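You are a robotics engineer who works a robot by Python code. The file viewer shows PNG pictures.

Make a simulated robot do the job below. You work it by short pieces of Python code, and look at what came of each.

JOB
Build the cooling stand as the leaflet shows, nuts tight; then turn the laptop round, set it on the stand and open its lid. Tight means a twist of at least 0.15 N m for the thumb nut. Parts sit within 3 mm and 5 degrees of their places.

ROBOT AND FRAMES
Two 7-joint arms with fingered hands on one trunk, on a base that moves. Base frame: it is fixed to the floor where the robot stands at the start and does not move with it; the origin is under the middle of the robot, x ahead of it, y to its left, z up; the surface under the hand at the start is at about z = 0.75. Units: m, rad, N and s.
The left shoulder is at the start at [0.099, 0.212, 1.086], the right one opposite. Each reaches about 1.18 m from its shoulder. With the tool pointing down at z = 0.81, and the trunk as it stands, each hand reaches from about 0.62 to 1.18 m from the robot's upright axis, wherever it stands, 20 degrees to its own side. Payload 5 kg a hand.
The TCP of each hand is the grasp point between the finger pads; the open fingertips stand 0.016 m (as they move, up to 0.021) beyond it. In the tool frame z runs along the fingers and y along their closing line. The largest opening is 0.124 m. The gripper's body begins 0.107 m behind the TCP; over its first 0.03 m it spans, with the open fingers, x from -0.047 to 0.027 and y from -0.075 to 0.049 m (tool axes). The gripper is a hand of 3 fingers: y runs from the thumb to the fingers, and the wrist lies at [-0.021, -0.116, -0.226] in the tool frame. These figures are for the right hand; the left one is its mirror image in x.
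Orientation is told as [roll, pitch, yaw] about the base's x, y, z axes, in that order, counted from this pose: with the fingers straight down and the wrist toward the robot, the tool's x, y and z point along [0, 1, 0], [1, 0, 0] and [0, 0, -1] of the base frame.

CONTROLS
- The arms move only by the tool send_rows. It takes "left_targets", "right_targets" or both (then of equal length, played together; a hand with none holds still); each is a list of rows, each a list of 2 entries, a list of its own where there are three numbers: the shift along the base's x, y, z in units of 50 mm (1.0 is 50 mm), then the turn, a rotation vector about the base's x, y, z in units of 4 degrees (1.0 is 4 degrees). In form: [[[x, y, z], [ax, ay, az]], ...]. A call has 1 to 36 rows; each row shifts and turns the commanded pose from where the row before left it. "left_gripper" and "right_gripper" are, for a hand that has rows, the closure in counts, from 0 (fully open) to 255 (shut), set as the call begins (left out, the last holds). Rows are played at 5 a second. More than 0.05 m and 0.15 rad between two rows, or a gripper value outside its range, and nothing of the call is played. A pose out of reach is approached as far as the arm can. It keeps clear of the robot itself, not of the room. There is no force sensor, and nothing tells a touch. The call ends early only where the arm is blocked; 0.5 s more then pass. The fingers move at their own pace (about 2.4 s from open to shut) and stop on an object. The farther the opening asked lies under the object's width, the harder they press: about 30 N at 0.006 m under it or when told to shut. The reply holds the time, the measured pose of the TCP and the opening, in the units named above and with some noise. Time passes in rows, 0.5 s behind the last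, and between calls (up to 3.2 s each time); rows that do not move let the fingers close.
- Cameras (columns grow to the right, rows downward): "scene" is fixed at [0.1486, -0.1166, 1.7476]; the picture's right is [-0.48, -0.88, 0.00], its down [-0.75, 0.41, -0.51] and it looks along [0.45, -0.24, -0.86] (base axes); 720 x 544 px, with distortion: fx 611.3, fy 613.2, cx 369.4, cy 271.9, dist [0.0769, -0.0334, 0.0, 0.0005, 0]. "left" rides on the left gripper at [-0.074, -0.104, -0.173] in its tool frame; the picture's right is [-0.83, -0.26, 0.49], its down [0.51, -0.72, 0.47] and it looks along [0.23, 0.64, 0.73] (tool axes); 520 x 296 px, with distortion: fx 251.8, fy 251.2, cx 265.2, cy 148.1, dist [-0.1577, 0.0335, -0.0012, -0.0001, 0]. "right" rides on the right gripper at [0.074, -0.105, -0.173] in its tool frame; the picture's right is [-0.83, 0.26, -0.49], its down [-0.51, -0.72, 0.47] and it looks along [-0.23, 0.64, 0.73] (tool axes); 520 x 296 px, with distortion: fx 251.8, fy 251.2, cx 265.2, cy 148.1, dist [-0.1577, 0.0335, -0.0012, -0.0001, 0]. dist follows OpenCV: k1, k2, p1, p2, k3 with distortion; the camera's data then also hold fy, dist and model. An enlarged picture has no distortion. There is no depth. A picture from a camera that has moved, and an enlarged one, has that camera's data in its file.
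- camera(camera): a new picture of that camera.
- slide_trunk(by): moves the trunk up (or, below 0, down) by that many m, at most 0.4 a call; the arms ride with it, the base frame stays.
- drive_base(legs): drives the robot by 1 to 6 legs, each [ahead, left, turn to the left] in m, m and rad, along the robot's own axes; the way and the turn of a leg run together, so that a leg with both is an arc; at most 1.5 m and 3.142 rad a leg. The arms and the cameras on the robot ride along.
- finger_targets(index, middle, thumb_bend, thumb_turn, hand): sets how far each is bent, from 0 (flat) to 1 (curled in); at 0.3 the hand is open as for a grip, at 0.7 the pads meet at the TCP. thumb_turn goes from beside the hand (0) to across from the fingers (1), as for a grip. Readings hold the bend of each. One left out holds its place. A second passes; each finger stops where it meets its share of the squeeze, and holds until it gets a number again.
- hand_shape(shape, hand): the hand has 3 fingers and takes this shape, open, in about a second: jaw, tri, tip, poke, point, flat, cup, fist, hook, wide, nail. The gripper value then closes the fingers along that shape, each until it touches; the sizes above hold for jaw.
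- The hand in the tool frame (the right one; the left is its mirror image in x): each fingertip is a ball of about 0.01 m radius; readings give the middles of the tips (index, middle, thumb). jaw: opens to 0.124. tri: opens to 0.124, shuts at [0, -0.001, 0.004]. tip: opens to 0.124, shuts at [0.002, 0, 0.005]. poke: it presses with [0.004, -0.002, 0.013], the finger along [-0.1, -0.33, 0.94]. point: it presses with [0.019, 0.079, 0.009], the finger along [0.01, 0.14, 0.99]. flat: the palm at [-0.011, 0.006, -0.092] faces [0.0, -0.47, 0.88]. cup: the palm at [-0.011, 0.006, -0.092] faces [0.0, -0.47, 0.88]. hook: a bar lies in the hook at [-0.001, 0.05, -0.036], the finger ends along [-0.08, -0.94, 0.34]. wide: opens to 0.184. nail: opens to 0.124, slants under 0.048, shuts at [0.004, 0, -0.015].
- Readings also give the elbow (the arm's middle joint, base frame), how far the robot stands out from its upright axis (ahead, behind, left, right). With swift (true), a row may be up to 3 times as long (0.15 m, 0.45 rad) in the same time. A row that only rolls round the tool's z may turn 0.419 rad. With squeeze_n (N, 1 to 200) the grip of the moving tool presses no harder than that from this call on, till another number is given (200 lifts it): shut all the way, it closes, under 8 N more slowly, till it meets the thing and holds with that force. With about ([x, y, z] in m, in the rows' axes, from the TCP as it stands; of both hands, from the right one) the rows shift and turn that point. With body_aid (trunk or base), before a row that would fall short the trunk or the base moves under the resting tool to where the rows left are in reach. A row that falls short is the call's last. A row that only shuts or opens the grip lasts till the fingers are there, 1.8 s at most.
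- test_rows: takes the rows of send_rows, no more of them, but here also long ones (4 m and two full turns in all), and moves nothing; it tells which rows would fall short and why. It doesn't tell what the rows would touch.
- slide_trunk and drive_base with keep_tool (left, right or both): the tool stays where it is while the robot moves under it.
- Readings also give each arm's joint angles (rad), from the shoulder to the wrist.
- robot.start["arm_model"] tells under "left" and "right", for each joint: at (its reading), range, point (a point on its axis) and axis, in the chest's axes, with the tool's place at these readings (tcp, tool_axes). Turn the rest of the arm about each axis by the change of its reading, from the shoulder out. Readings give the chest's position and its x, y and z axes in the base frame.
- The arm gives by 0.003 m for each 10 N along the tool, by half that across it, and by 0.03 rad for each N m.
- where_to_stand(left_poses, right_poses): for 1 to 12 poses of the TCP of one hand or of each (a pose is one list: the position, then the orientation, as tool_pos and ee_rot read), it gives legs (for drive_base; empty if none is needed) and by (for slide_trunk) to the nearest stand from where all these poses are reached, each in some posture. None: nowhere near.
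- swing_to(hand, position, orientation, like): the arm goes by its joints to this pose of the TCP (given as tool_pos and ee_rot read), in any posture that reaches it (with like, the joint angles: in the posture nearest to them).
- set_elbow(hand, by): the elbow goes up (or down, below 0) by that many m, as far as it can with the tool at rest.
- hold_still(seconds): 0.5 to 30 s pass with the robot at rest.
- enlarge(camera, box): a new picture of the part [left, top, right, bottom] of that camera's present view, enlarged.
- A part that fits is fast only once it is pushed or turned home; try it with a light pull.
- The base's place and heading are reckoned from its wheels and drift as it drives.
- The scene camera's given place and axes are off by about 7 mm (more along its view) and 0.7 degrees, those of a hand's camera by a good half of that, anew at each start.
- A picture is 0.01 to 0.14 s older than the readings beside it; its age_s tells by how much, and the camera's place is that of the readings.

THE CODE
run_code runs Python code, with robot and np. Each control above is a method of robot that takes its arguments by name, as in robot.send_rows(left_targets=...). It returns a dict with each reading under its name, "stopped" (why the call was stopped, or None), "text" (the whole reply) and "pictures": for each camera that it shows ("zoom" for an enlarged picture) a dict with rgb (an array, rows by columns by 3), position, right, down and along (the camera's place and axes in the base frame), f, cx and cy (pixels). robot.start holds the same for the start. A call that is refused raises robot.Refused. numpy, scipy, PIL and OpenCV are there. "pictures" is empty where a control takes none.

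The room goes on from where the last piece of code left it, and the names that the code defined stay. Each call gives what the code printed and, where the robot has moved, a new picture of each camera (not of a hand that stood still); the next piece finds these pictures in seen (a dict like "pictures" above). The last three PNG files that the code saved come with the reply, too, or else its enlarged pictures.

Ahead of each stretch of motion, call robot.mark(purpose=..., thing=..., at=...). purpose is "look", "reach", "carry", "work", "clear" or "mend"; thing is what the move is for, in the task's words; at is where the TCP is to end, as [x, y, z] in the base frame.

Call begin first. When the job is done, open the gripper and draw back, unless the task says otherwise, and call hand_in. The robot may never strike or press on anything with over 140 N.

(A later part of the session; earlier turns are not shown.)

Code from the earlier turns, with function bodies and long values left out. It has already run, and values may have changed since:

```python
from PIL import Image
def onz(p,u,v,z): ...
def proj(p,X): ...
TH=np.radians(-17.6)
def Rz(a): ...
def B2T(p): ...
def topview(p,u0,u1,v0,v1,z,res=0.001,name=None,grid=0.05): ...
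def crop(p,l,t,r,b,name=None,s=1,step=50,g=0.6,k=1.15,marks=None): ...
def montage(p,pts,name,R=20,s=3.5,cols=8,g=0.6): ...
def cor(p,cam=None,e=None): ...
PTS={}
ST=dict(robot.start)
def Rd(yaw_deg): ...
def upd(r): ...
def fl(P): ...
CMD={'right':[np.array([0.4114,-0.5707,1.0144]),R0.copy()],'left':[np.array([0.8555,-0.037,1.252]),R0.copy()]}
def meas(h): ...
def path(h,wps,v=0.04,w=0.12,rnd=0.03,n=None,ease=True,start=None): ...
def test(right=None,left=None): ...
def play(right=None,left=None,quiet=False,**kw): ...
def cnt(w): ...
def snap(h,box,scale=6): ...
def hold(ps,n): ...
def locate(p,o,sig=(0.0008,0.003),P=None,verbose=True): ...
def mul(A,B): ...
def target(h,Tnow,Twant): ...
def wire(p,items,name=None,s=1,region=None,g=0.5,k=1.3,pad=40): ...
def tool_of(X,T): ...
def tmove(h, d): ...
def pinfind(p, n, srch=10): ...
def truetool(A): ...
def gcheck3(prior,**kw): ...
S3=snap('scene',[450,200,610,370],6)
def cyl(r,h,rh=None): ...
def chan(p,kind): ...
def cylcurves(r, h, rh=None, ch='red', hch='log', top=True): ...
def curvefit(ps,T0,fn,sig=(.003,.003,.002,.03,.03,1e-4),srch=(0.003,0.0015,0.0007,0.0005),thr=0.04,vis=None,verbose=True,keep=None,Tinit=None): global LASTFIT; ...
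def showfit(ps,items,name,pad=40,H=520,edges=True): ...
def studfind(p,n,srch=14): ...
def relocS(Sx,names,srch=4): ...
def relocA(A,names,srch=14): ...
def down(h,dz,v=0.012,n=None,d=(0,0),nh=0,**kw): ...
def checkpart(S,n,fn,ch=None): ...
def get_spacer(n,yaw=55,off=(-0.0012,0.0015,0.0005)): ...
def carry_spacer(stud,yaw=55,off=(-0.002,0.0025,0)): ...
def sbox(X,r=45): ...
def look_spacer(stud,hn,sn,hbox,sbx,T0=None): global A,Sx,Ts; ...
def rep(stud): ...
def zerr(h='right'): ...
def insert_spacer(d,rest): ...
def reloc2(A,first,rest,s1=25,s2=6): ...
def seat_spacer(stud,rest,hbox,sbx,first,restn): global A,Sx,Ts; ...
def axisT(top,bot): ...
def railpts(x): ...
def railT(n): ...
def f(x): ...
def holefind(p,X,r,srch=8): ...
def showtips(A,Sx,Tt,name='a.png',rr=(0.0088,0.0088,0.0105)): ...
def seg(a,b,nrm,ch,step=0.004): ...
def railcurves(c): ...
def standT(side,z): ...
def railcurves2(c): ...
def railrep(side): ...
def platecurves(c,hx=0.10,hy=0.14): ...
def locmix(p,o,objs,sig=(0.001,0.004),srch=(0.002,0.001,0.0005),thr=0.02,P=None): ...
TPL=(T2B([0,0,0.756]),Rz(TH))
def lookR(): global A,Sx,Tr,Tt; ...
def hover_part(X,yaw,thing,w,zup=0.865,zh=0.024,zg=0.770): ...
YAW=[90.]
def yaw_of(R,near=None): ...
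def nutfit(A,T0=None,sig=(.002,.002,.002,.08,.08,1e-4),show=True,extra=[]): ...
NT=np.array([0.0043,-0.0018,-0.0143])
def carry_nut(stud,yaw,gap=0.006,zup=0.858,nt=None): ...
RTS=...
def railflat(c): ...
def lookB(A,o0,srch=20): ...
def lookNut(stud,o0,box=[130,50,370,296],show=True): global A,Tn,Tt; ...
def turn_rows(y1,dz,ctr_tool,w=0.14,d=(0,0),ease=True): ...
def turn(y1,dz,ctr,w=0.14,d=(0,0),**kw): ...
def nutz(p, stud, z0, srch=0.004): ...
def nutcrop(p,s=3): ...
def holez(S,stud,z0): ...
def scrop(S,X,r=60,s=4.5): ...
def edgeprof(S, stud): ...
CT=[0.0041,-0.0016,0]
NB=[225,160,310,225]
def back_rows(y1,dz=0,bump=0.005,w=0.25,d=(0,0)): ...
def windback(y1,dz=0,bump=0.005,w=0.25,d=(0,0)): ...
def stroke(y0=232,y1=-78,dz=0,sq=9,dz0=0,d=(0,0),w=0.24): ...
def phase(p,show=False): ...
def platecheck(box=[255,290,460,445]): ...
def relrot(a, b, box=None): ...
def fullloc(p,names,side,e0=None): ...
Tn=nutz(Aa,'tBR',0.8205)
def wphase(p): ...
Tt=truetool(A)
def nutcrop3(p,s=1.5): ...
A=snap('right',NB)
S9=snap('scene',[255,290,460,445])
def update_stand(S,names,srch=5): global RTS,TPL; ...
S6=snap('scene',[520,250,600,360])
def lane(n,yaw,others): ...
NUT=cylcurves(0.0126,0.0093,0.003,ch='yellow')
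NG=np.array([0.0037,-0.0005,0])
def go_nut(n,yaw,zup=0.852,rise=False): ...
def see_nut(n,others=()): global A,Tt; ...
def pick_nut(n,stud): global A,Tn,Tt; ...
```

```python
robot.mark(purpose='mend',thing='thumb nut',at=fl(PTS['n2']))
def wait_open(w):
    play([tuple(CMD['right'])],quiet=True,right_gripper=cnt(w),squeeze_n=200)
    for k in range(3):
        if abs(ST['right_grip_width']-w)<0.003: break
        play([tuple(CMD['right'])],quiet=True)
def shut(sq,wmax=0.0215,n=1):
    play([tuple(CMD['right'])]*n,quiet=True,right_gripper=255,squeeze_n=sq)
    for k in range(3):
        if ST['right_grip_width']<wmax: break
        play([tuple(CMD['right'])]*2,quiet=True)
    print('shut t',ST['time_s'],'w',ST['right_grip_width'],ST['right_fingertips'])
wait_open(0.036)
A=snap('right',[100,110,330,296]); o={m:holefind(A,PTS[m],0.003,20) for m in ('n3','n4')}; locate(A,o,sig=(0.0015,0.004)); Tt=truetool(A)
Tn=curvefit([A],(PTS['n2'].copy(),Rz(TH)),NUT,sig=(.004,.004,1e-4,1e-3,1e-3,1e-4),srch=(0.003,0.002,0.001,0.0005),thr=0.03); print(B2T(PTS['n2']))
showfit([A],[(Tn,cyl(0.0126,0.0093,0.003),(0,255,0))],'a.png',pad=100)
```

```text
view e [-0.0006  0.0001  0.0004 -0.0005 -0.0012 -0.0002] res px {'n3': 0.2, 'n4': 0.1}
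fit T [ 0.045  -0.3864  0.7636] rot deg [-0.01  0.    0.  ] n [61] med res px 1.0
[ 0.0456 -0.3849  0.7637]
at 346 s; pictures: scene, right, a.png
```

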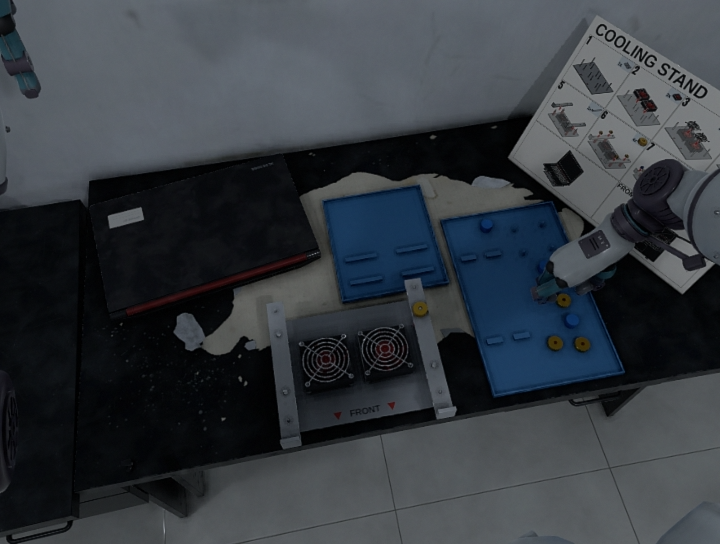

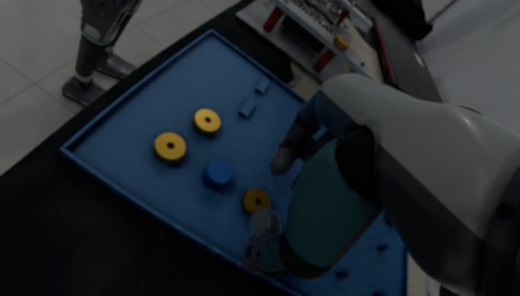

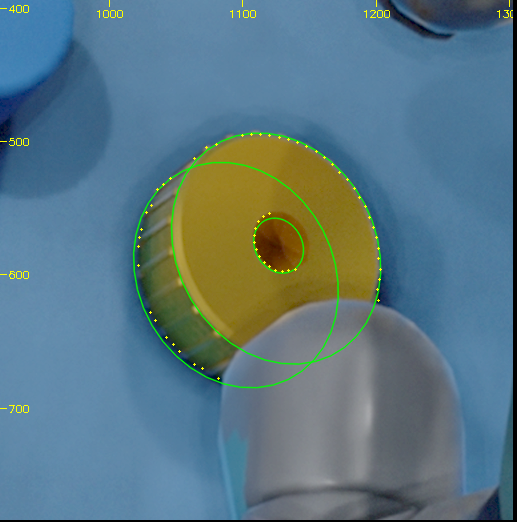

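```python
PTS['n2']=Tn[0]
def pick_nut(n,stud):
    global A,Tt,Tn
    Rw=Rd(YAW[0]); Tw=(np.r_[PTS[n][:2],0.7472]-Rw@NG,Rw); G=target('right',Tt,Tw); z0=zerr()
    play(hold(path('right',[(G[0]+[0,0,0.015],G[1]),G],v=0.009,rnd=0.002),1)); print('z err before',round(z0,1))
    if meas('right')[0][2]>0.7503: print('too high'); return False
    shut(6,n=5)
    if not 0.015<ST['right_grip_width']<0.0225: print('odd grip'); return False
    robot.mark(purpose='carry',thing='thumb nut',at=fl(PTS[stud]+[0,0,-0.011]))
    play(path('right',[tmove('right',[0,0,0.026])],n=4)); print(ST['right_fingertips'])
    A=snap('right',NB); Tt=truetool(A); Tn=nutfit(A,(Tt[0]+Tt[1]@NT,Rz(TH)),sig=(.002,.002,.0007,.05,.05,1e-4))
    return True
pick_nut('n2','tFR')
```

```text
right t 347.7 T [ 0.0491 -0.3851  0.7512] err mm [-0.  -2.4  4. ] mrad [ 4.7 -4.3  5.4] w 0.0365 q [1.075, 1.415, -1.555, 1.26, 2.512, -0.997, -2.066] chest [0.0158, 0.0005, 1.3475]
z err before 1.3
too high
at 348 s; pictures: scene, right
```

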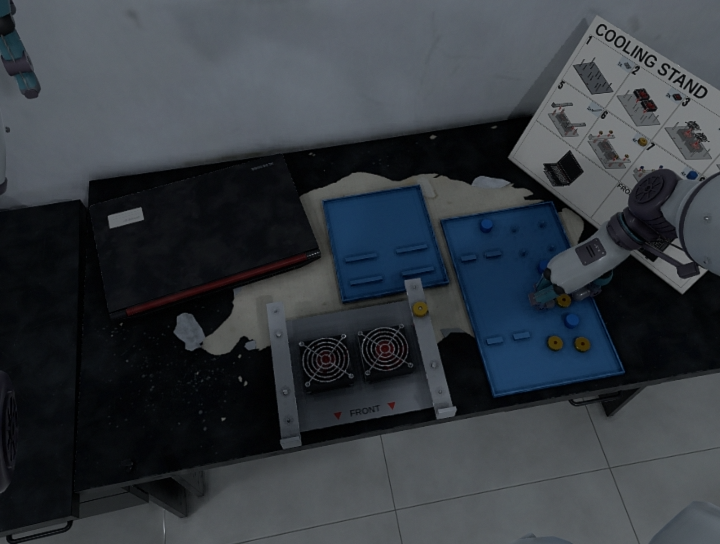

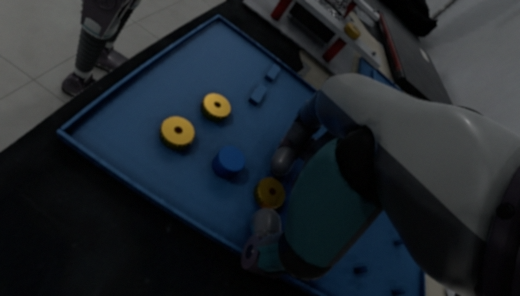

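```python
A=snap('right',[130,70,330,296]); o={m:holefind(A,PTS[m],0.003,20) for m in ('n2','n3','n4')}; locate(A,o,sig=(0.0015,0.004)); Tt=truetool(A)
print('tool',B2T(Tt[0]),'tips',ST['right_fingertips'],'nut in tool',(1000*tool_of(PTS['n2'],Tt)).round(1))
Sx=snap('scene',[520,255,620,330]); crop(Sx,0,0,720,540,'b.png',s=1.3); crop(A,500,400,1400,1400,'a.png',s=0.9,step=100)
```

```text
view e [-0.0012 -0.0015 -0.0017 -0.0032  0.0006 -0.0022] res px {'n2': 0.6, 'n3': 1.3, 'n4': 1.2}
tool [ 0.0487 -0.3861  0.7498] tips [[0.0043, 0.0283, -0.0149], [-0.0131, -0.0042, -0.057], [0.0017, -0.0273, -0.0167]] nut in tool [  3.5   0.1 -13.8]
at 348 s; pictures: b.png, a.png
```

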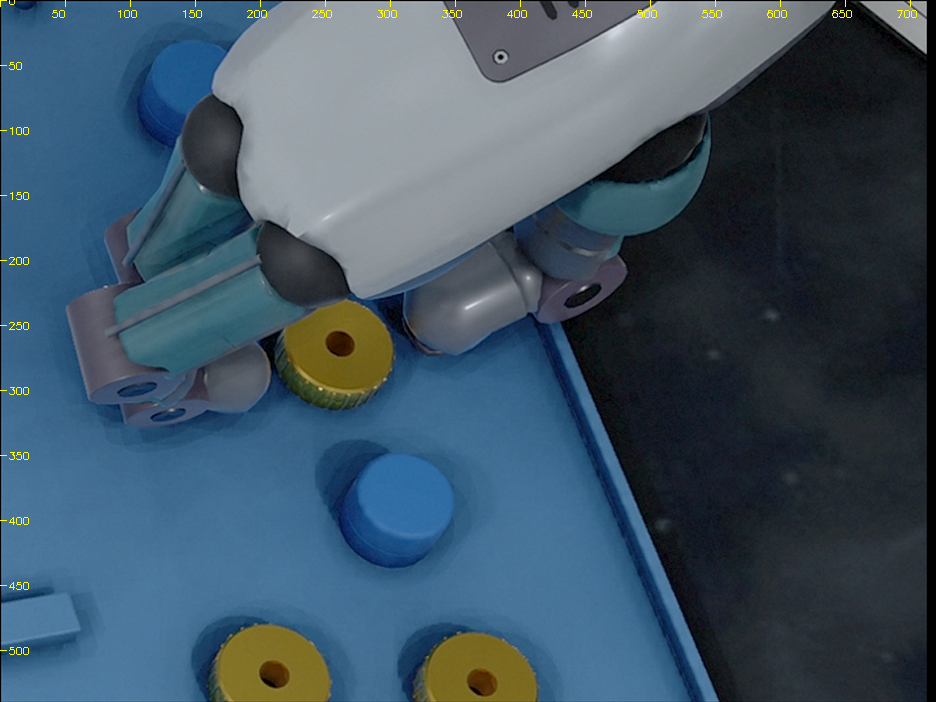

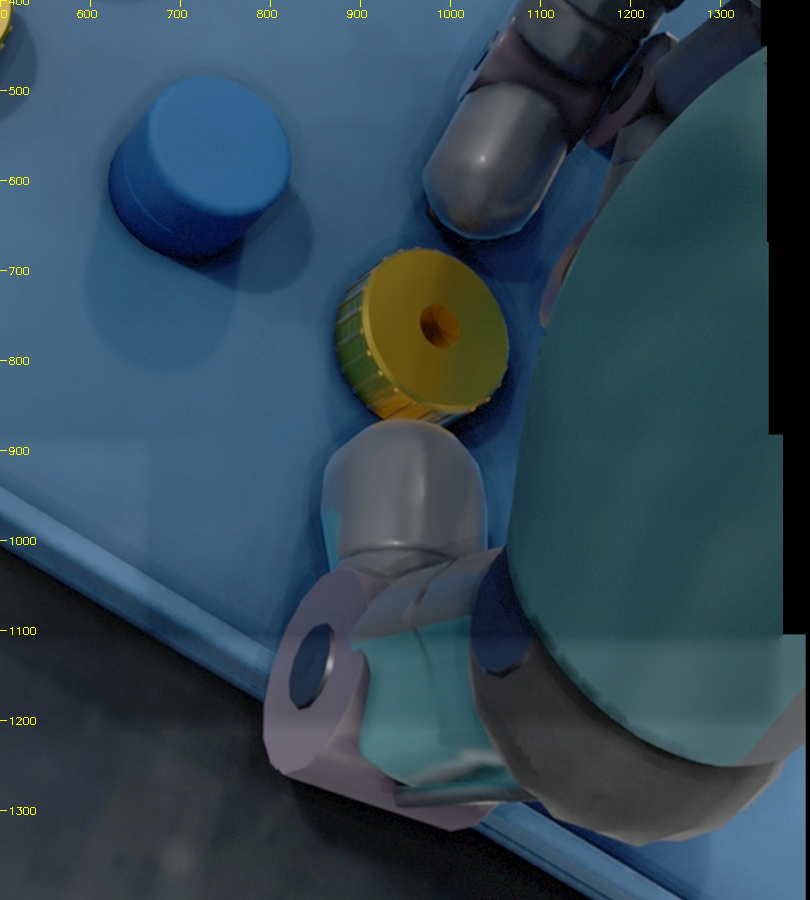

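```python
def grab_nut(stud):
    global A,Tt,Tn
    shut(6,n=5)
    if not 0.015<ST['right_grip_width']<0.0225: print('odd grip'); return False
    robot.mark(purpose='carry',thing='thumb nut',at=fl(PTS[stud]+[0,0,-0.011]))
    play(path('right',[tmove('right',[0,0,0.027])],n=4)); print(ST['right_fingertips'])
    A=snap('right',NB); Tt=truetool(A); Tn=nutfit(A,(Tt[0]+Tt[1]@NT,Rz(TH)),sig=(.002,.002,.0007,.05,.05,1e-4))
    return True
def pick_nut(n,stud):
    Rw=Rd(YAW[0]); Tw=(np.r_[PTS[n][:2],0.7472]-Rw@NG,Rw); G=target('right',Tt,Tw); z0=zerr()
    play(hold(path('right',[(G[0]+[0,0,0.015],G[1]),G],v=0.009,rnd=0.002),1)); print('z err before',round(z0,1))
    a=snap('right',NB); T=truetool(a); uv=holefind(a,T[0]+T[1]@[0.0037,0,-0.0142],0.003,22); X=onz(cor(a),*uv,(T[0]+T[1]@[0,0,-0.0142])[2]); e=1000*tool_of(X,T); print('nut in tool',e)
    if abs(e[0]-3.7)>2 or abs(e[1]+0.3)>2.5 or meas('right')[0][2]>0.752: print('check'); return False
    return grab_nut(stud)
grab_nut('tFR')
```

```text
shut t 349.2 w 0.0203 [[0.0059, 0.018, -0.0146], [-0.0131, -0.0049, -0.063], [0.0027, -0.022, -0.0169]]
right t 350.5 T [ 0.0487 -0.385   0.7756] err mm [-0.4 -2.3  1.4] mrad [ 3.6 -2.4  8.4] w 0.0183 q [1.093, 1.456, -1.534, 1.312, 2.478, -1.011, -2.023] chest [0.0162, 0.0001, 1.3474]
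[[0.0057, 0.0162, -0.0147], [-0.013, -0.0029, -0.0703], [0.0027, -0.022, -0.0169]]
fit T [ 0.0457 -0.3883  0.7883] rot deg [-1.97  1.3  -0.  ] n [41] med res px 0.65
nut in tool mm [  3.3  -1.3 -13.7] axis in tool deg [-1.7  1.9]
at 350 s; pictures: scene, right, a.png
```

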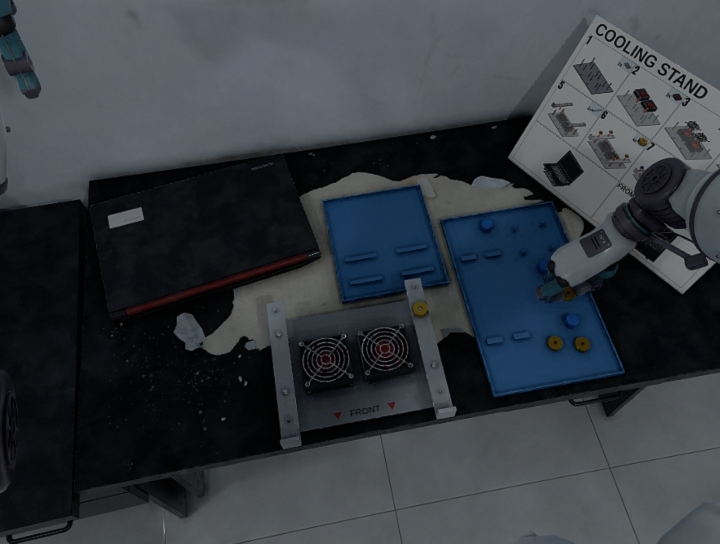

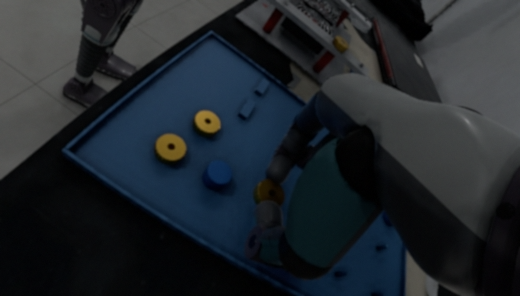

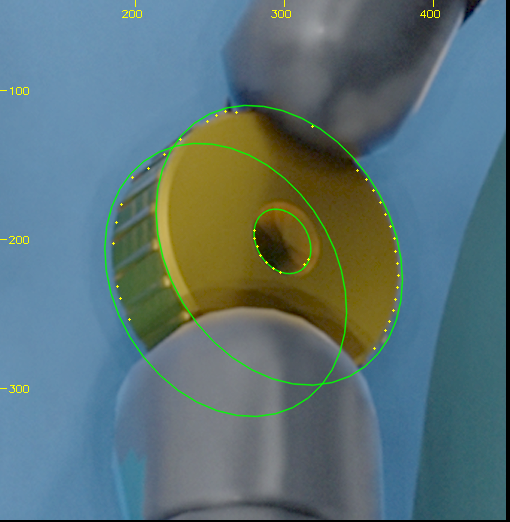

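```python
ps=carry_nut('tFR',255,nt=np.array([0.0037,-0.0015,-0.014]))
play(hold(ps,1)); YAW[0]=255; print(ST['right_fingertips'],ST['right_elbow'])
A=snap('right',[60,50,400,296])
crop(A,0,0,A['rgb'].shape[1],A['rgb'].shape[0],'b.png',s=0.5,step=100,marks=[proj(cor(A),PTS[n]) for n in PTS if n[0] in 'ptg' and len(n)==3 or n[0]=='p' or n in('n3','n4')])
Sx=snap('scene',[390,320,480,430]); crop(Sx,0,0,720,660,'c.png')
```

```text
23 every row is in reach
right fingertips at the last pose, as 
right t 355.5 T [-0.0551 -0.1227  0.8217] err mm [-0.5 -2.9  0.2] mrad [-2.2 -0.5  2.7] w 0.0174 q [1.513, 1.082, -1.908, 2.1, 1.18, -1.777, -3.005] chest [0.0162, -0.0001, 1.3472]
[[0.0057, 0.0162, -0.0147], [-0.013, -0.0029, -0.0703], [0.003, -0.0227, -0.0156]] [0.2739, -0.6161, 1.2507]
at 356 s; pictures: scene, right, b.png, c.png
```

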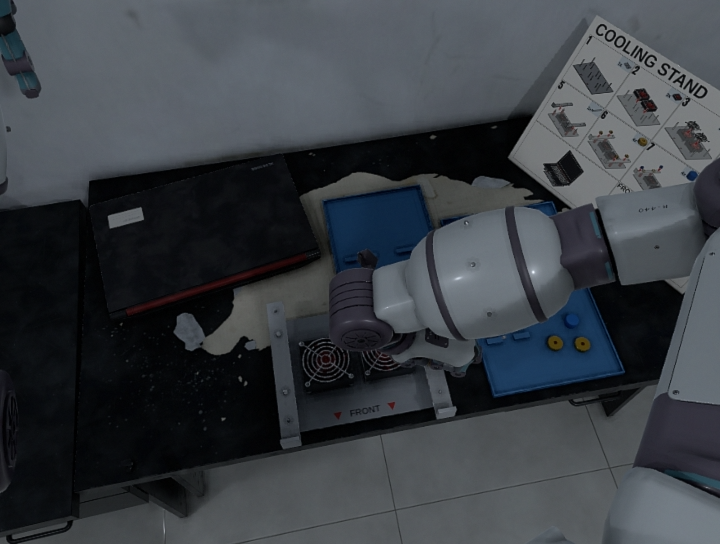

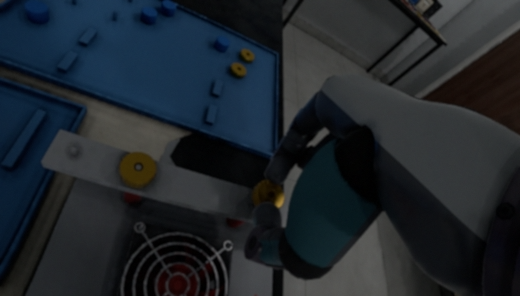

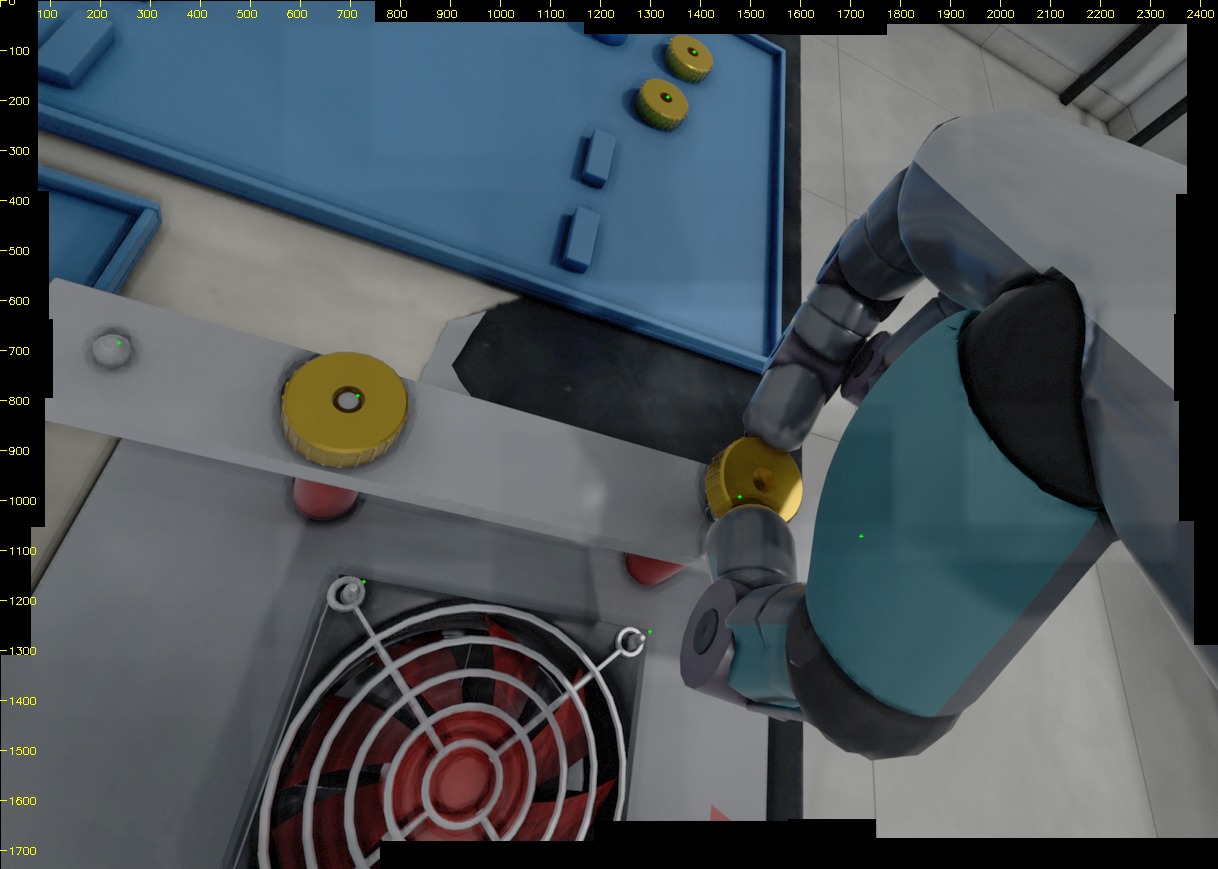

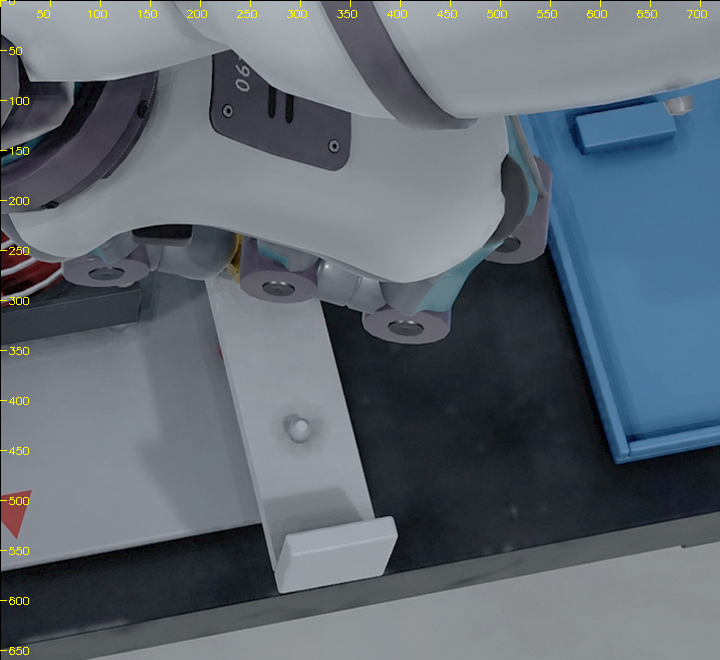

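```python
def loc3(A,first,rest,side,s1=26):
    A.pop('e',None)
    f=lambda n,s:(pinfind(A,n,s) if n[0]=='p' else holefind(A,PTS[n],0.003,s) if n[0]=='n' else studfind(A,n,s))
    locate(A,{n:f(n,s1) for n in first},sig=(0.0015,0.004),verbose=False)
    o={n:f(n,9) for n in first+rest}; locate(A,o,sig=(0.0015,0.004),verbose=False); o={n:f(n,3) for n in o}
    locmix(A,o,[(RTS[side],railflat)],sig=(0.0015,0.004)); return o
def nutoff(stud):
    global Tt,Tn
    Tt=truetool(A); Tn=nutfit(A,(Tt[0]+Tt[1]@NT,Rz(TH)),sig=(.002,.002,.0007,.03,.03,1e-4))
    d=Rz(TH).T@(Tn[0]-[0,0,0.0093]-PTS[stud]); print('tool',B2T(Tt[0]),'nut bottom - stud top',(1000*d).round(1)); return d
o=loc3(A,['tBR','n3'],['p2BR','p2FR','n4'],'R'); montage(A,o,'b.png',R=25,cols=5)
d=nutoff('tFR')
```

```text
e [ 0.0016 -0.0018  0.0014 -0.0023 -0.0007 -0.004 ] n 5 med px 0.95 pts [-0.3 -0.1 -0.5  0.1  0.2 -0.2  0.3  0.1  0.2  0.1]
fit T [-0.0509 -0.1212  0.8359] rot deg [-1.05 -0.63 -0.  ] n [52] med res px 0.88
nut in tool mm [  3.4  -2.6 -13.5] axis in tool deg [-1.  -0.7]
tool [-0.0548 -0.1229  0.8224] nut bottom - stud top [-0.2 -0.9  6.1]
at 356 s; pictures: b.png, a.png
```

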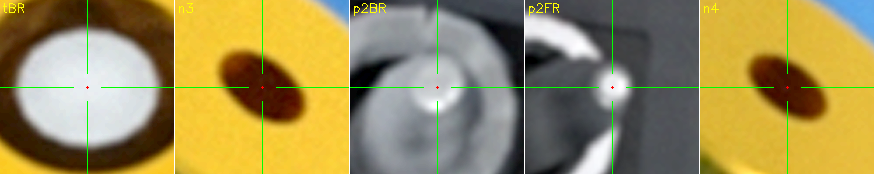

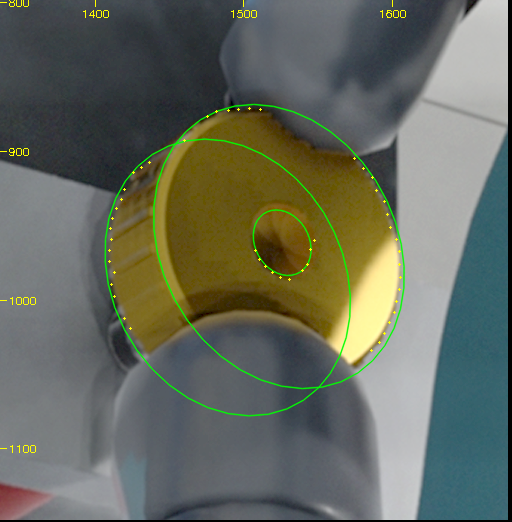

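```python
def set_nut(stud,d,first,rest,box=[60,50,330,296]):
    global A
    dz=Tt[0][2]-0.8090
    play(hold(path('right',[tmove('right',[-d[0],-d[1],-0.003]),tmove('right',[-d[0],-d[1],-dz])],v=0.003,rnd=0.001,n=5),1)); print(ST['right_fingertips'])
    A=snap('right',box); loc3(A,first,rest,stud[2]); 
    global Tt2; Tt2=truetool(A); Tn=nutfit(A,(Tt2[0]+Tt2[1]@NT,Rz(TH)),sig=(.002,.002,.002,.03,.03,1e-4))
    d=Rz(TH).T@(Tn[0]-[0,0,0.0093]-PTS[stud]); print('tool',B2T(Tt2[0]),'nut bottom - stud top',(1000*d).round(1)); nutz(A,stud,0.8248)
    print('stud axis in tool',(1000*tool_of(PTS[stud],Tt2)).round(1)); return d
d=set_nut('tFR',d,['tBR','n3'],['p2BR','p2FR','n4'])
```

```text
right t 356.8 T [-0.0552 -0.1211  0.8115] err mm [-0.9 -2.2  3.4] mrad [-2.7 -2.4  1.7] w 0.0181 q [1.496, 1.072, -1.909, 2.079, 1.168, -1.761, -3.004] chest [0.0142, 0.0004, 1.3468]
[[0.0049, 0.016, -0.0159], [-0.013, -0.0029, -0.0703], [0.0019, -0.0235, -0.0162]]
e [ 0.0019 -0.      0.001  -0.0028  0.0005 -0.0053] n 3 med px 1.58 pts [-0.2  0.  -0.2  0.5  0.2 -0.3  0.2  0.2  0.  -0.3]
fit T [-0.0511 -0.1209  0.8248] rot deg [ 0.01 -0.54 -0.  ] n [55] med res px 0.46
nut in tool mm [  2.8  -2.3 -13.7] axis in tool deg [-0.6  0.3]
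tool [-0.0545 -0.1224  0.8111] nut bottom - stud top [-0.5 -0.6 -5. ]
fit T [-0.0506 -0.1203  0.8256] rot deg [ 0. -0. -0.] n [54] med res px 0.76
stud axis in tool [ 3.2 -3.  -9.4]
at 357 s; pictures: scene, right, a.png
```

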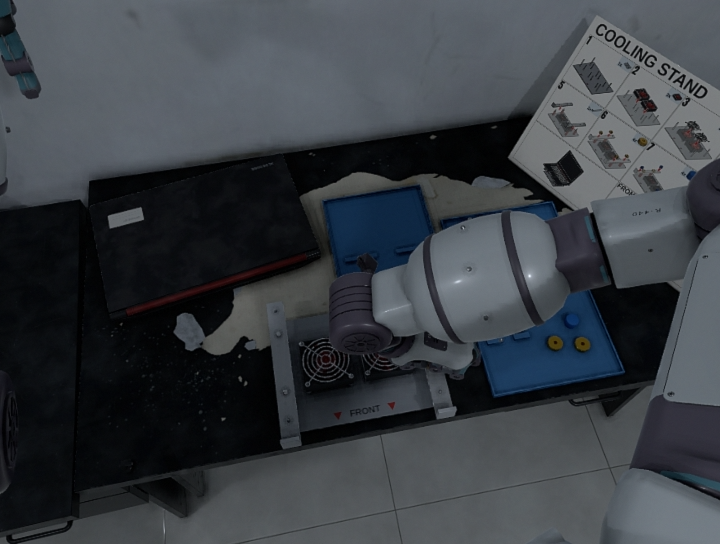

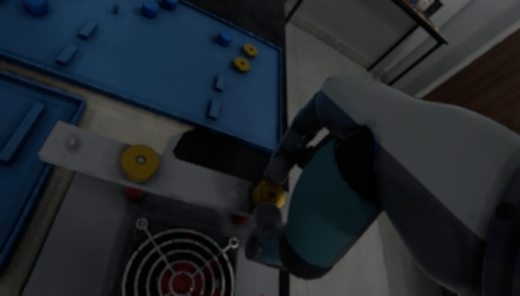

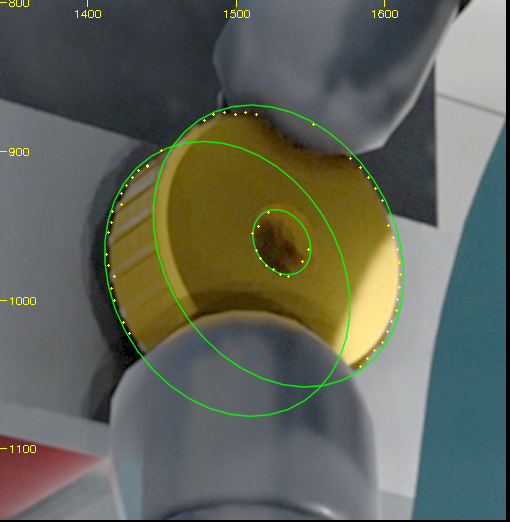

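```python
def cmdC(ct): return CMD['right'][0]+CMD['right'][1]@np.array(ct)
c0=[0.0033,-0.0024,0]
print('C - stud',1000*Rz(TH).T@(cmdC(c0)-PTS['tFR']))
robot.mark(purpose='work',thing='thumb nut',at=fl(meas('right')[0]))
print(test(turn_rows(-95,0,c0,0.23))[:200])
a=snap('right',NB)
turn(-95,0.0003,c0,w=0.23,d=(-0.0004,0),right_gripper=255,squeeze_n=9); b=snap('right',NB)
Image.fromarray(np.hstack([nutcrop(a,2),nutcrop(b,2)])).save('a.png')
```

```text
C - stud [  0.0842   2.8758 -12.4199]
every row is in reach
right fingertips at the last pose, as now bent (base frame): [[0.416, -0.399, 0.824], [0.406, -0.374, 0.88], [0.428, -0.361, 0.825]]
right t 363.3 T [-0.0555 -0.121   0.811 ] err mm [-1.1 -1.5  2.6] mrad [-5.4 -4.6  9.2] w 0.0179 q [0.993, 1.094, -1.342, 2.126, 0.88, -1.974, 3.011] chest [0.0142, 0.0004, 1.347]
tips [[0.0057, 0.017, -0.0149], [-0.013, -0.0029, -0.0703], [0.0028, -0.0217, -0.0155]]
at 363 s; pictures: scene, right, a.png
```

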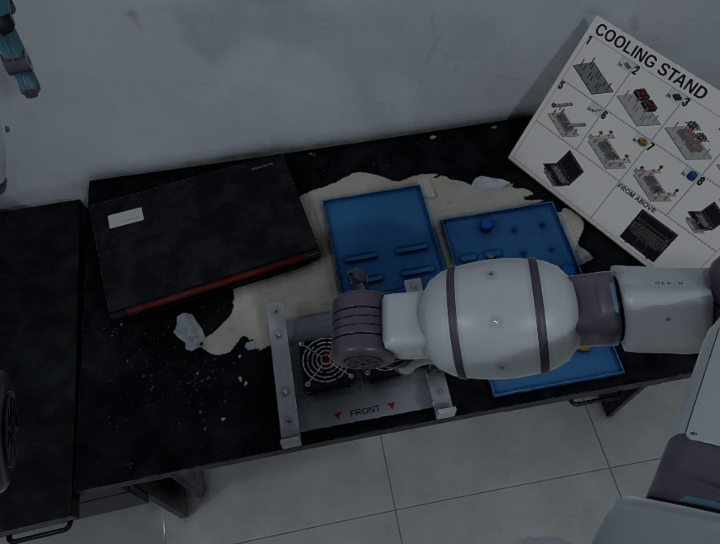

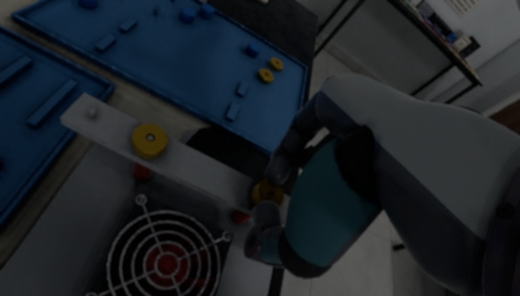

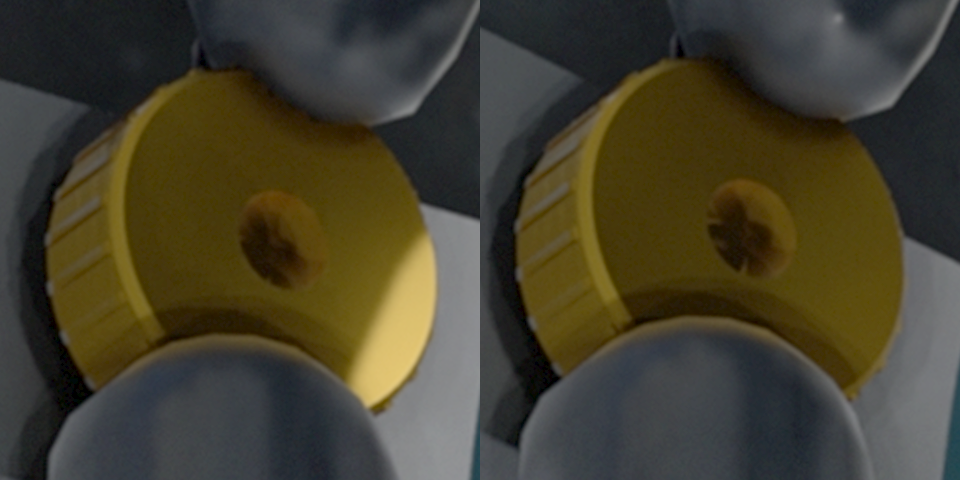

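```python
def strokeC(stud,off,zc,y0,y1,sq=9,w=0.235):
    e=Rz(TH).T@(PTS[stud]+Rz(TH)@[off[0],off[1],0]-cmdC(CT))
    if ST['right_grip_width']<0.03: wait_open(0.035)
    ps=back_rows(y0,zc-CMD['right'][0][2],0.005,0.245,e[:2]); t=test(ps)
    if not t.startswith('every'): print(t[:250])
    play(ps); YAW[0]=y0
    a0=snap('right',NB); T=truetool(a0); print('open: nut in tool',phase(a0)[2])
    shut(sq); a=snap('right',NB)
    ps=turn_rows(y1,0,CT,w); t=test(ps)
    if not t.startswith('every'): print(t[:250])
    turn(y1,0,CT,w=w); b=snap('right',NB)
    return np.hstack([nutcrop(p,1.4) for p in (a0,a,b)])
NPOS=[0.0042,-0.002,-0.0148]; NARC=(-12,52)
ims=[strokeC('tFR',(0.0002,0.0022),0.8065,252,-93)]
Image.fromarray(np.vstack(ims)).save('a.png')
```

```text
right t 371.2 T [-0.0555 -0.1192  0.8054] err mm [-0.7 -0.9 -1.1] mrad [-0.7  4.4  8. ] w 0.0355 q [1.443, 1.075, -1.84, 2.068, 1.18, -1.78, -2.983] chest [0.0164, 0.0002, 1.3455]
open: nut in tool [  3.6   0.1 -14.6]
shut t 373.3 w 0.0184 [[0.005, 0.0183, -0.0148], [-0.0128, -0.0047, -0.0683], [0.0033, -0.0215, -0.0172]]
right t 379.6 T [-0.0548 -0.1222  0.8069] err mm [-0.3 -2.7  0.4] mrad [-6.3 -6.7  4.3] w 0.0167 q [0.962, 1.093, -1.314, 2.129, 0.846, -1.977, 2.979] chest [0.016, -0.0012, 1.347]
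tips [[0.0061, 0.0181, -0.0137], [-0.0133, -0.0031, -0.0715], [0.0033, -0.0225, -0.0168]]
at 380 s; pictures: scene, right, a.png
```

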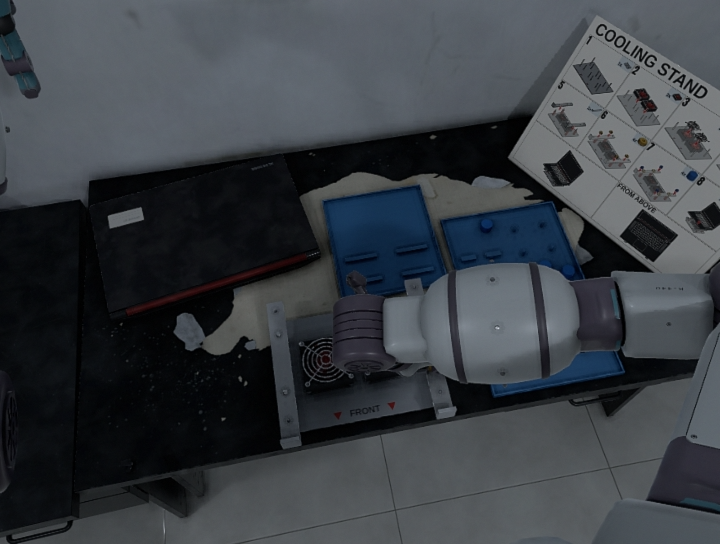

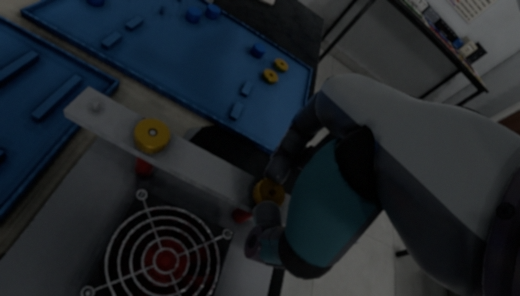

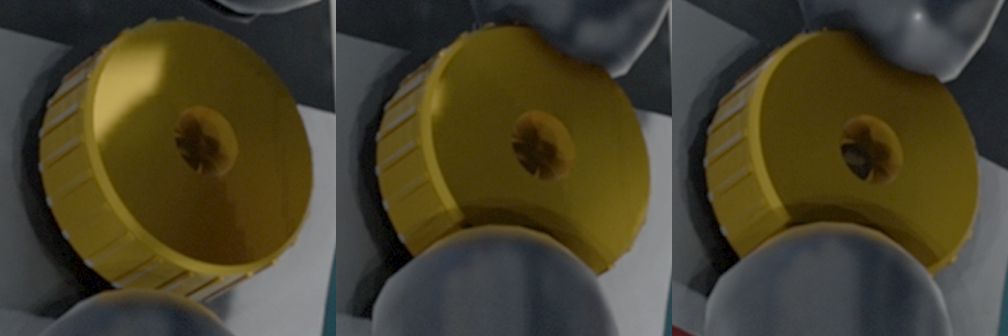

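```python
ims=[strokeC('tFR',(0.0002,0.002),0.8065,252,-93),strokeC('tFR',(0.0002,0.002),0.8062,252,-93),strokeC('tFR',(0.0002,0.002),0.8060,252,-93,sq=14)]
Image.fromarray(np.vstack(ims)).save('a.png')
```

```text
right t 387.4 T [-0.0556 -0.1213  0.8069] err mm [-0.8 -2.7  0.4] mrad [-4.2  6.6  7. ] w 0.0366 q [1.424, 1.073, -1.827, 2.061, 1.175, -1.785, -2.988] chest [0.0164, -0.0013, 1.3475]
open: nut in tool [  3.8  -0.5 -14.1]
shut t 388.9 w 0.0195 [[0.0056, 0.0179, -0.0157], [-0.0133, -0.0043, -0.0625], [0.003, -0.0231, -0.0162]]
right t 395.1 T [-0.0552 -0.1238  0.8066] err mm [-0.6 -4.1  0.1] mrad [ -8.6 -11.6   2.3] w 0.0157 q [0.941, 1.091, -1.29, 2.131, 0.833, -1.986, 2.974] chest [0.016, -0.0013, 1.347]
tips [[0.0049, 0.0157, -0.0138], [-0.0131, -0.0033, -0.0704], [0.0023, -0.0228, -0.0159]]
right t 403.0 T [-0.0554 -0.1201  0.8069] err mm [-0.6 -1.5  0.7] mrad [-1.3  2.5  1. ] w 0.0354 q [1.408, 1.079, -1.805, 2.063, 1.171, -1.792, -2.986] chest [0.0164, -0.0015, 1.347]
open: nut in tool [  4.1  -1.7 -14.2]
shut t 404.7 w 0.0178 [[0.0046, 0.017, -0.0134], [-0.0124, -0.0046, -0.0666], [0.0032, -0.0234, -0.0169]]
right t 411.1 T [-0.0554 -0.1228  0.8069] err mm [-0.8 -3.1  0.7] mrad [ 0.8 -4.   0.2] w 0.0179 q [0.934, 1.093, -1.278, 2.129, 0.841, -1.983, 2.969] chest [0.0164, -0.0011, 1.3469]
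tips [[0.0057, 0.0175, -0.0156], [-0.013, -0.0025, -0.0706], [0.003, -0.0223, -0.0166]]
right t 418.9 T [-0.0549 -0.1199  0.8067] err mm [-0.1 -1.4  0.7] mrad [-0.3 -1.  -1. ] w 0.0356 q [1.403, 1.077, -1.798, 2.061, 1.171, -1.792, -2.986] chest [0.0165, -0.0015, 1.347]
open: nut in tool [  3.1  -0.9 -14. ]
shut t 420.4 w 0.018 [[0.0056, 0.0172, -0.015], [-0.0124, -0.0045, -0.0645], [0.003, -0.0216, -0.0172]]
right t 426.7 T [-0.0545 -0.1226  0.8081] err mm [ 0.1 -2.9  2.1] mrad [ -3.8 -15.8   3.3] w 0.0167 q [0.916, 1.091, -1.255, 2.136, 0.819, -1.991, 2.964] chest [0.0152, 0.0003, 1.3464]
tips [[0.006, 0.0176, -0.0143], [-0.0124, -0.0016, -0.0707], [0.0006, -0.0214, -0.0174]]
at 427 s; pictures: scene, a.png
```

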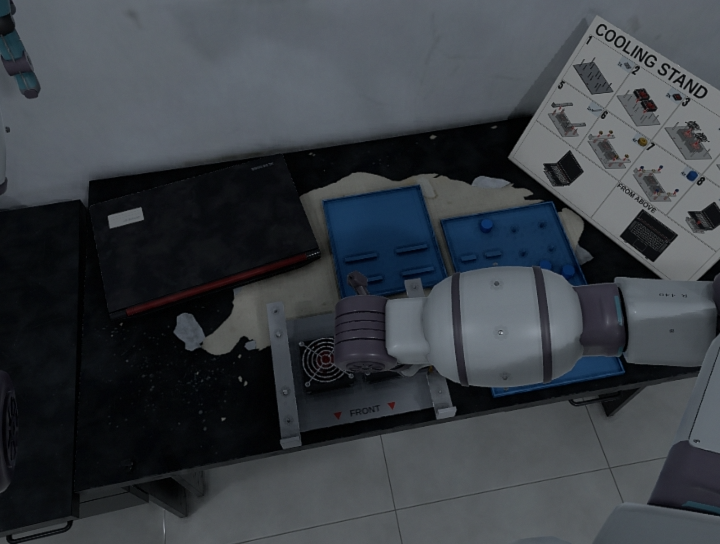

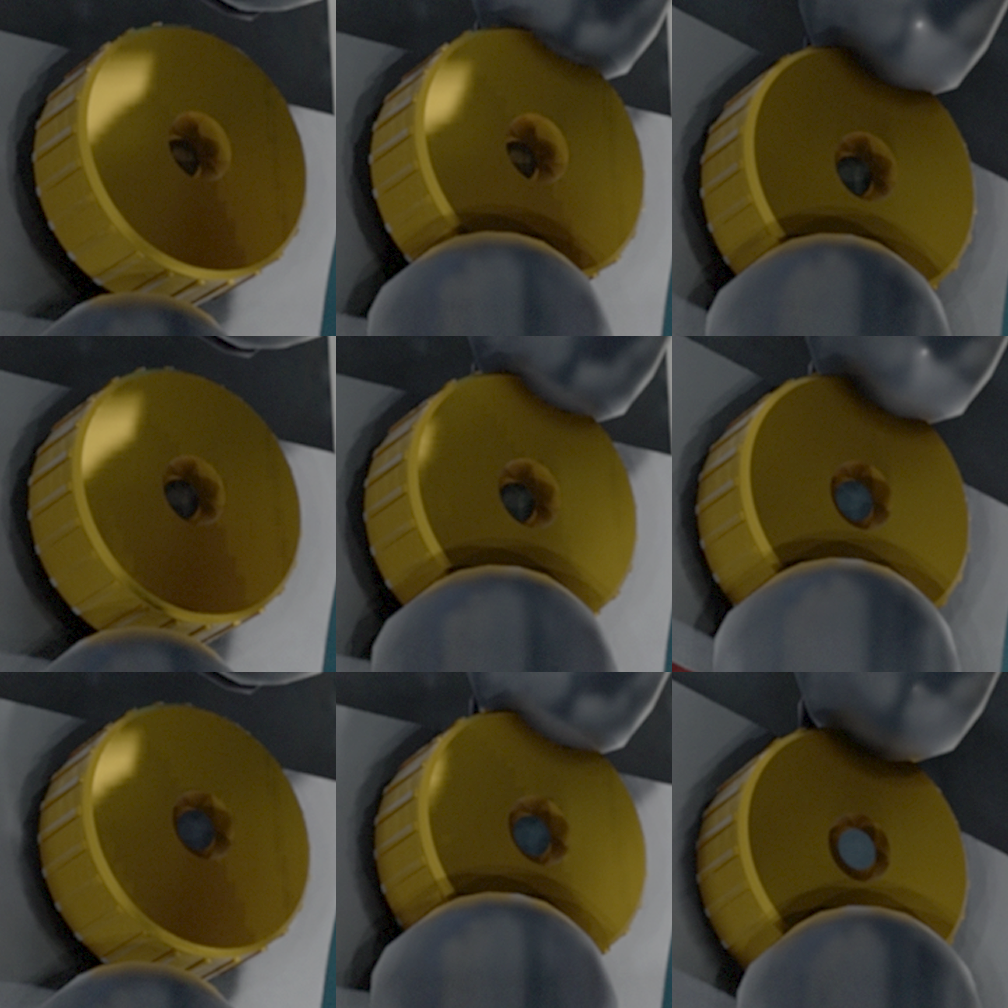

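```python
def wph(p):
    ph,mag,x=phase(p); y=Rz(TH).T@p['tool'][1][:,1]; return (ph+np.degrees(np.arctan2(y[1],y[0])))%15,mag,x
def tighten(stud,off,zc,y0,sq=28,step=10,nmax=6,regrip=True):
    if regrip:
        e=Rz(TH).T@(PTS[stud]+Rz(TH)@[off[0],off[1],0]-cmdC(CT))
        wait_open(0.035); play(back_rows(y0,zc-CMD['right'][0][2],0.005,0.245,e[:2])); YAW[0]=y0
        shut(sq)
    P=[snap('right',NB)]; w0=wph(P[0]); print('start',w0); still=0; tot=0
    for k in range(nmax):
        play(turn_rows(YAW[0]-step,0,CT,0.1,ease=False),quiet=True); YAW[0]-=step; P.append(snap('right',NB)); w1=wph(P[-1])
        mv=(w0[0]-w1[0]+2.5)%15-2.5; tot+=mv; w0=w1; t=np.array(ST['right_fingertips']); print(YAW[0],'nut moved %.1f'%mv,'mag',w1[1],'in tool',w1[2],'x index/thumb',t[0,0],t[2,0],'w',ST['right_grip_width'],'zerr %.1f'%zerr())
        still=still+1 if mv<2.5 else 0
        if still>=2: break
    Image.fromarray(np.hstack([nutcrop(p,1.0) for p in P[-6:]])).save('a.png'); return still>=2,tot
print(wph(snap('right',NB)))
print(tighten('tFR',(0.0002,0.0022),0.8062,-25))
```

```text
(np.float64(11.086014653406721), np.float64(4.26), array([  3.7,  -3.9, -14.7]))
right t 430.3 T [-0.051  -0.1251  0.8055] err mm [-0.3 -2.6 -0.7] mrad [-1.3 -2.7 -0.6] w 0.0359 q [0.937, 1.342, -1.489, 2.321, 0.213, -1.417, 2.054] chest [0.0158, -0.0001, 1.3455]
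shut t 431.6 w 0.0164 [[0.0066, 0.0156, -0.0139], [-0.0121, -0.0051, -0.0599], [0.0036, -0.021, -0.0162]]
start (np.float64(10.937738699330772), np.float64(3.73), array([  4.7,  -2.3, -14.3]))
-35 nut moved 5.2 mag 3.79 in tool [  5.3  -2.5 -14.3] x index/thumb 0.012 0.0002 w 0.0121 zerr 0.8
-45 nut moved 5.1 mag 3.55 in tool [  2.7  -3.7 -14.5] x index/thumb 0.0065 0.0002 w 0.0115 zerr 1.5
-55 nut moved 9.3 mag 3.56 in tool [  2.6  -3.2 -14.5] x index/thumb 0.0069 0.0011 w 0.0116 zerr 0.9
-65 nut moved 8.6 mag 3.38 in tool [  2.6  -3.6 -14.2] x index/thumb 0.0069 -0.0005 w 0.0116 zerr 1.0
-75 nut moved 4.9 mag 3.57 in tool [  2.6  -3.7 -14.4] x index/thumb 0.0069 -0.0001 w 0.012 zerr 1.5
-85 nut moved 0.3 mag 3.83 in tool [  0.9  -3.7 -14.5] x index/thumb 0.0069 0.0016 w 0.0124 zerr 3.5
(False, np.float64(33.38546978042246))
at 436 s; pictures: scene, right, a.png
```

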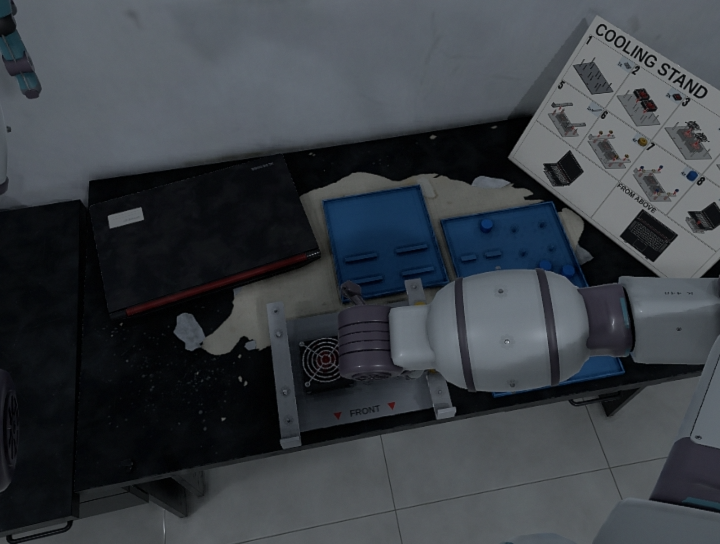

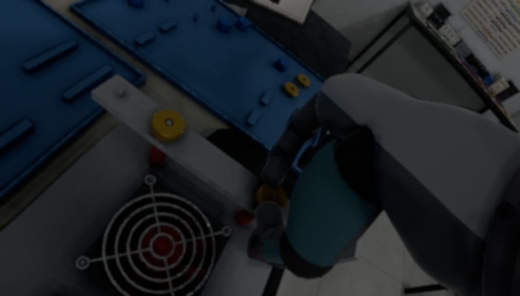

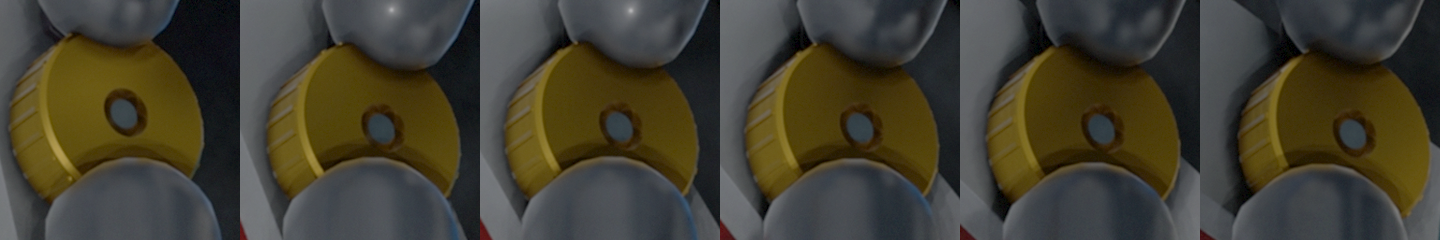

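```python
wait_open(0.035)
robot.mark(purpose='reach',thing='thumb nut',at=fl(PTS['tBR']+[0,0,-0.014]))
P0,Rn=CMD['right']; Rw=Rd(-25); G=np.r_[PTS['tBR'][:2],0.8062]+Rz(TH)@[0.0002,0.0022,0]-Rw@np.array(CT)
ps=path('right',[(P0+[0,0,0.024],Rn),(P0*0.8+G*0.2+[0,0,0.03],Rd(-75)),(P0*0.15+G*0.85+[0,0,0.03],Rd(-33)),(G+[0,0,0.02],Rw),(G,Rw)],v=0.02,w=0.135,rnd=0.008)
print(len(ps),test(ps)[:50]); play(ps); YAW[0]=-25
a0=snap('right',NB); print(wph(a0)); Image.fromarray(nutcrop(a0,2)).save('b.png')
```

```text
12 every row is in reach
right fingertips at the last
right t 440.8 T [ 0.0492 -0.1248  0.8066] err mm [-0.  -2.   0.4] mrad [ 0.1 -2.2 -4.6] w 0.0359 q [1.04, 1.279, -1.445, 2.126, 0.349, -1.323, 1.916] chest [0.0149, -0.0008, 1.3483]
(np.float64(12.337738699330757), np.float64(3.55), array([  3.8,  -2.8, -14.7]))
at 441 s; pictures: scene, right, b.png
```

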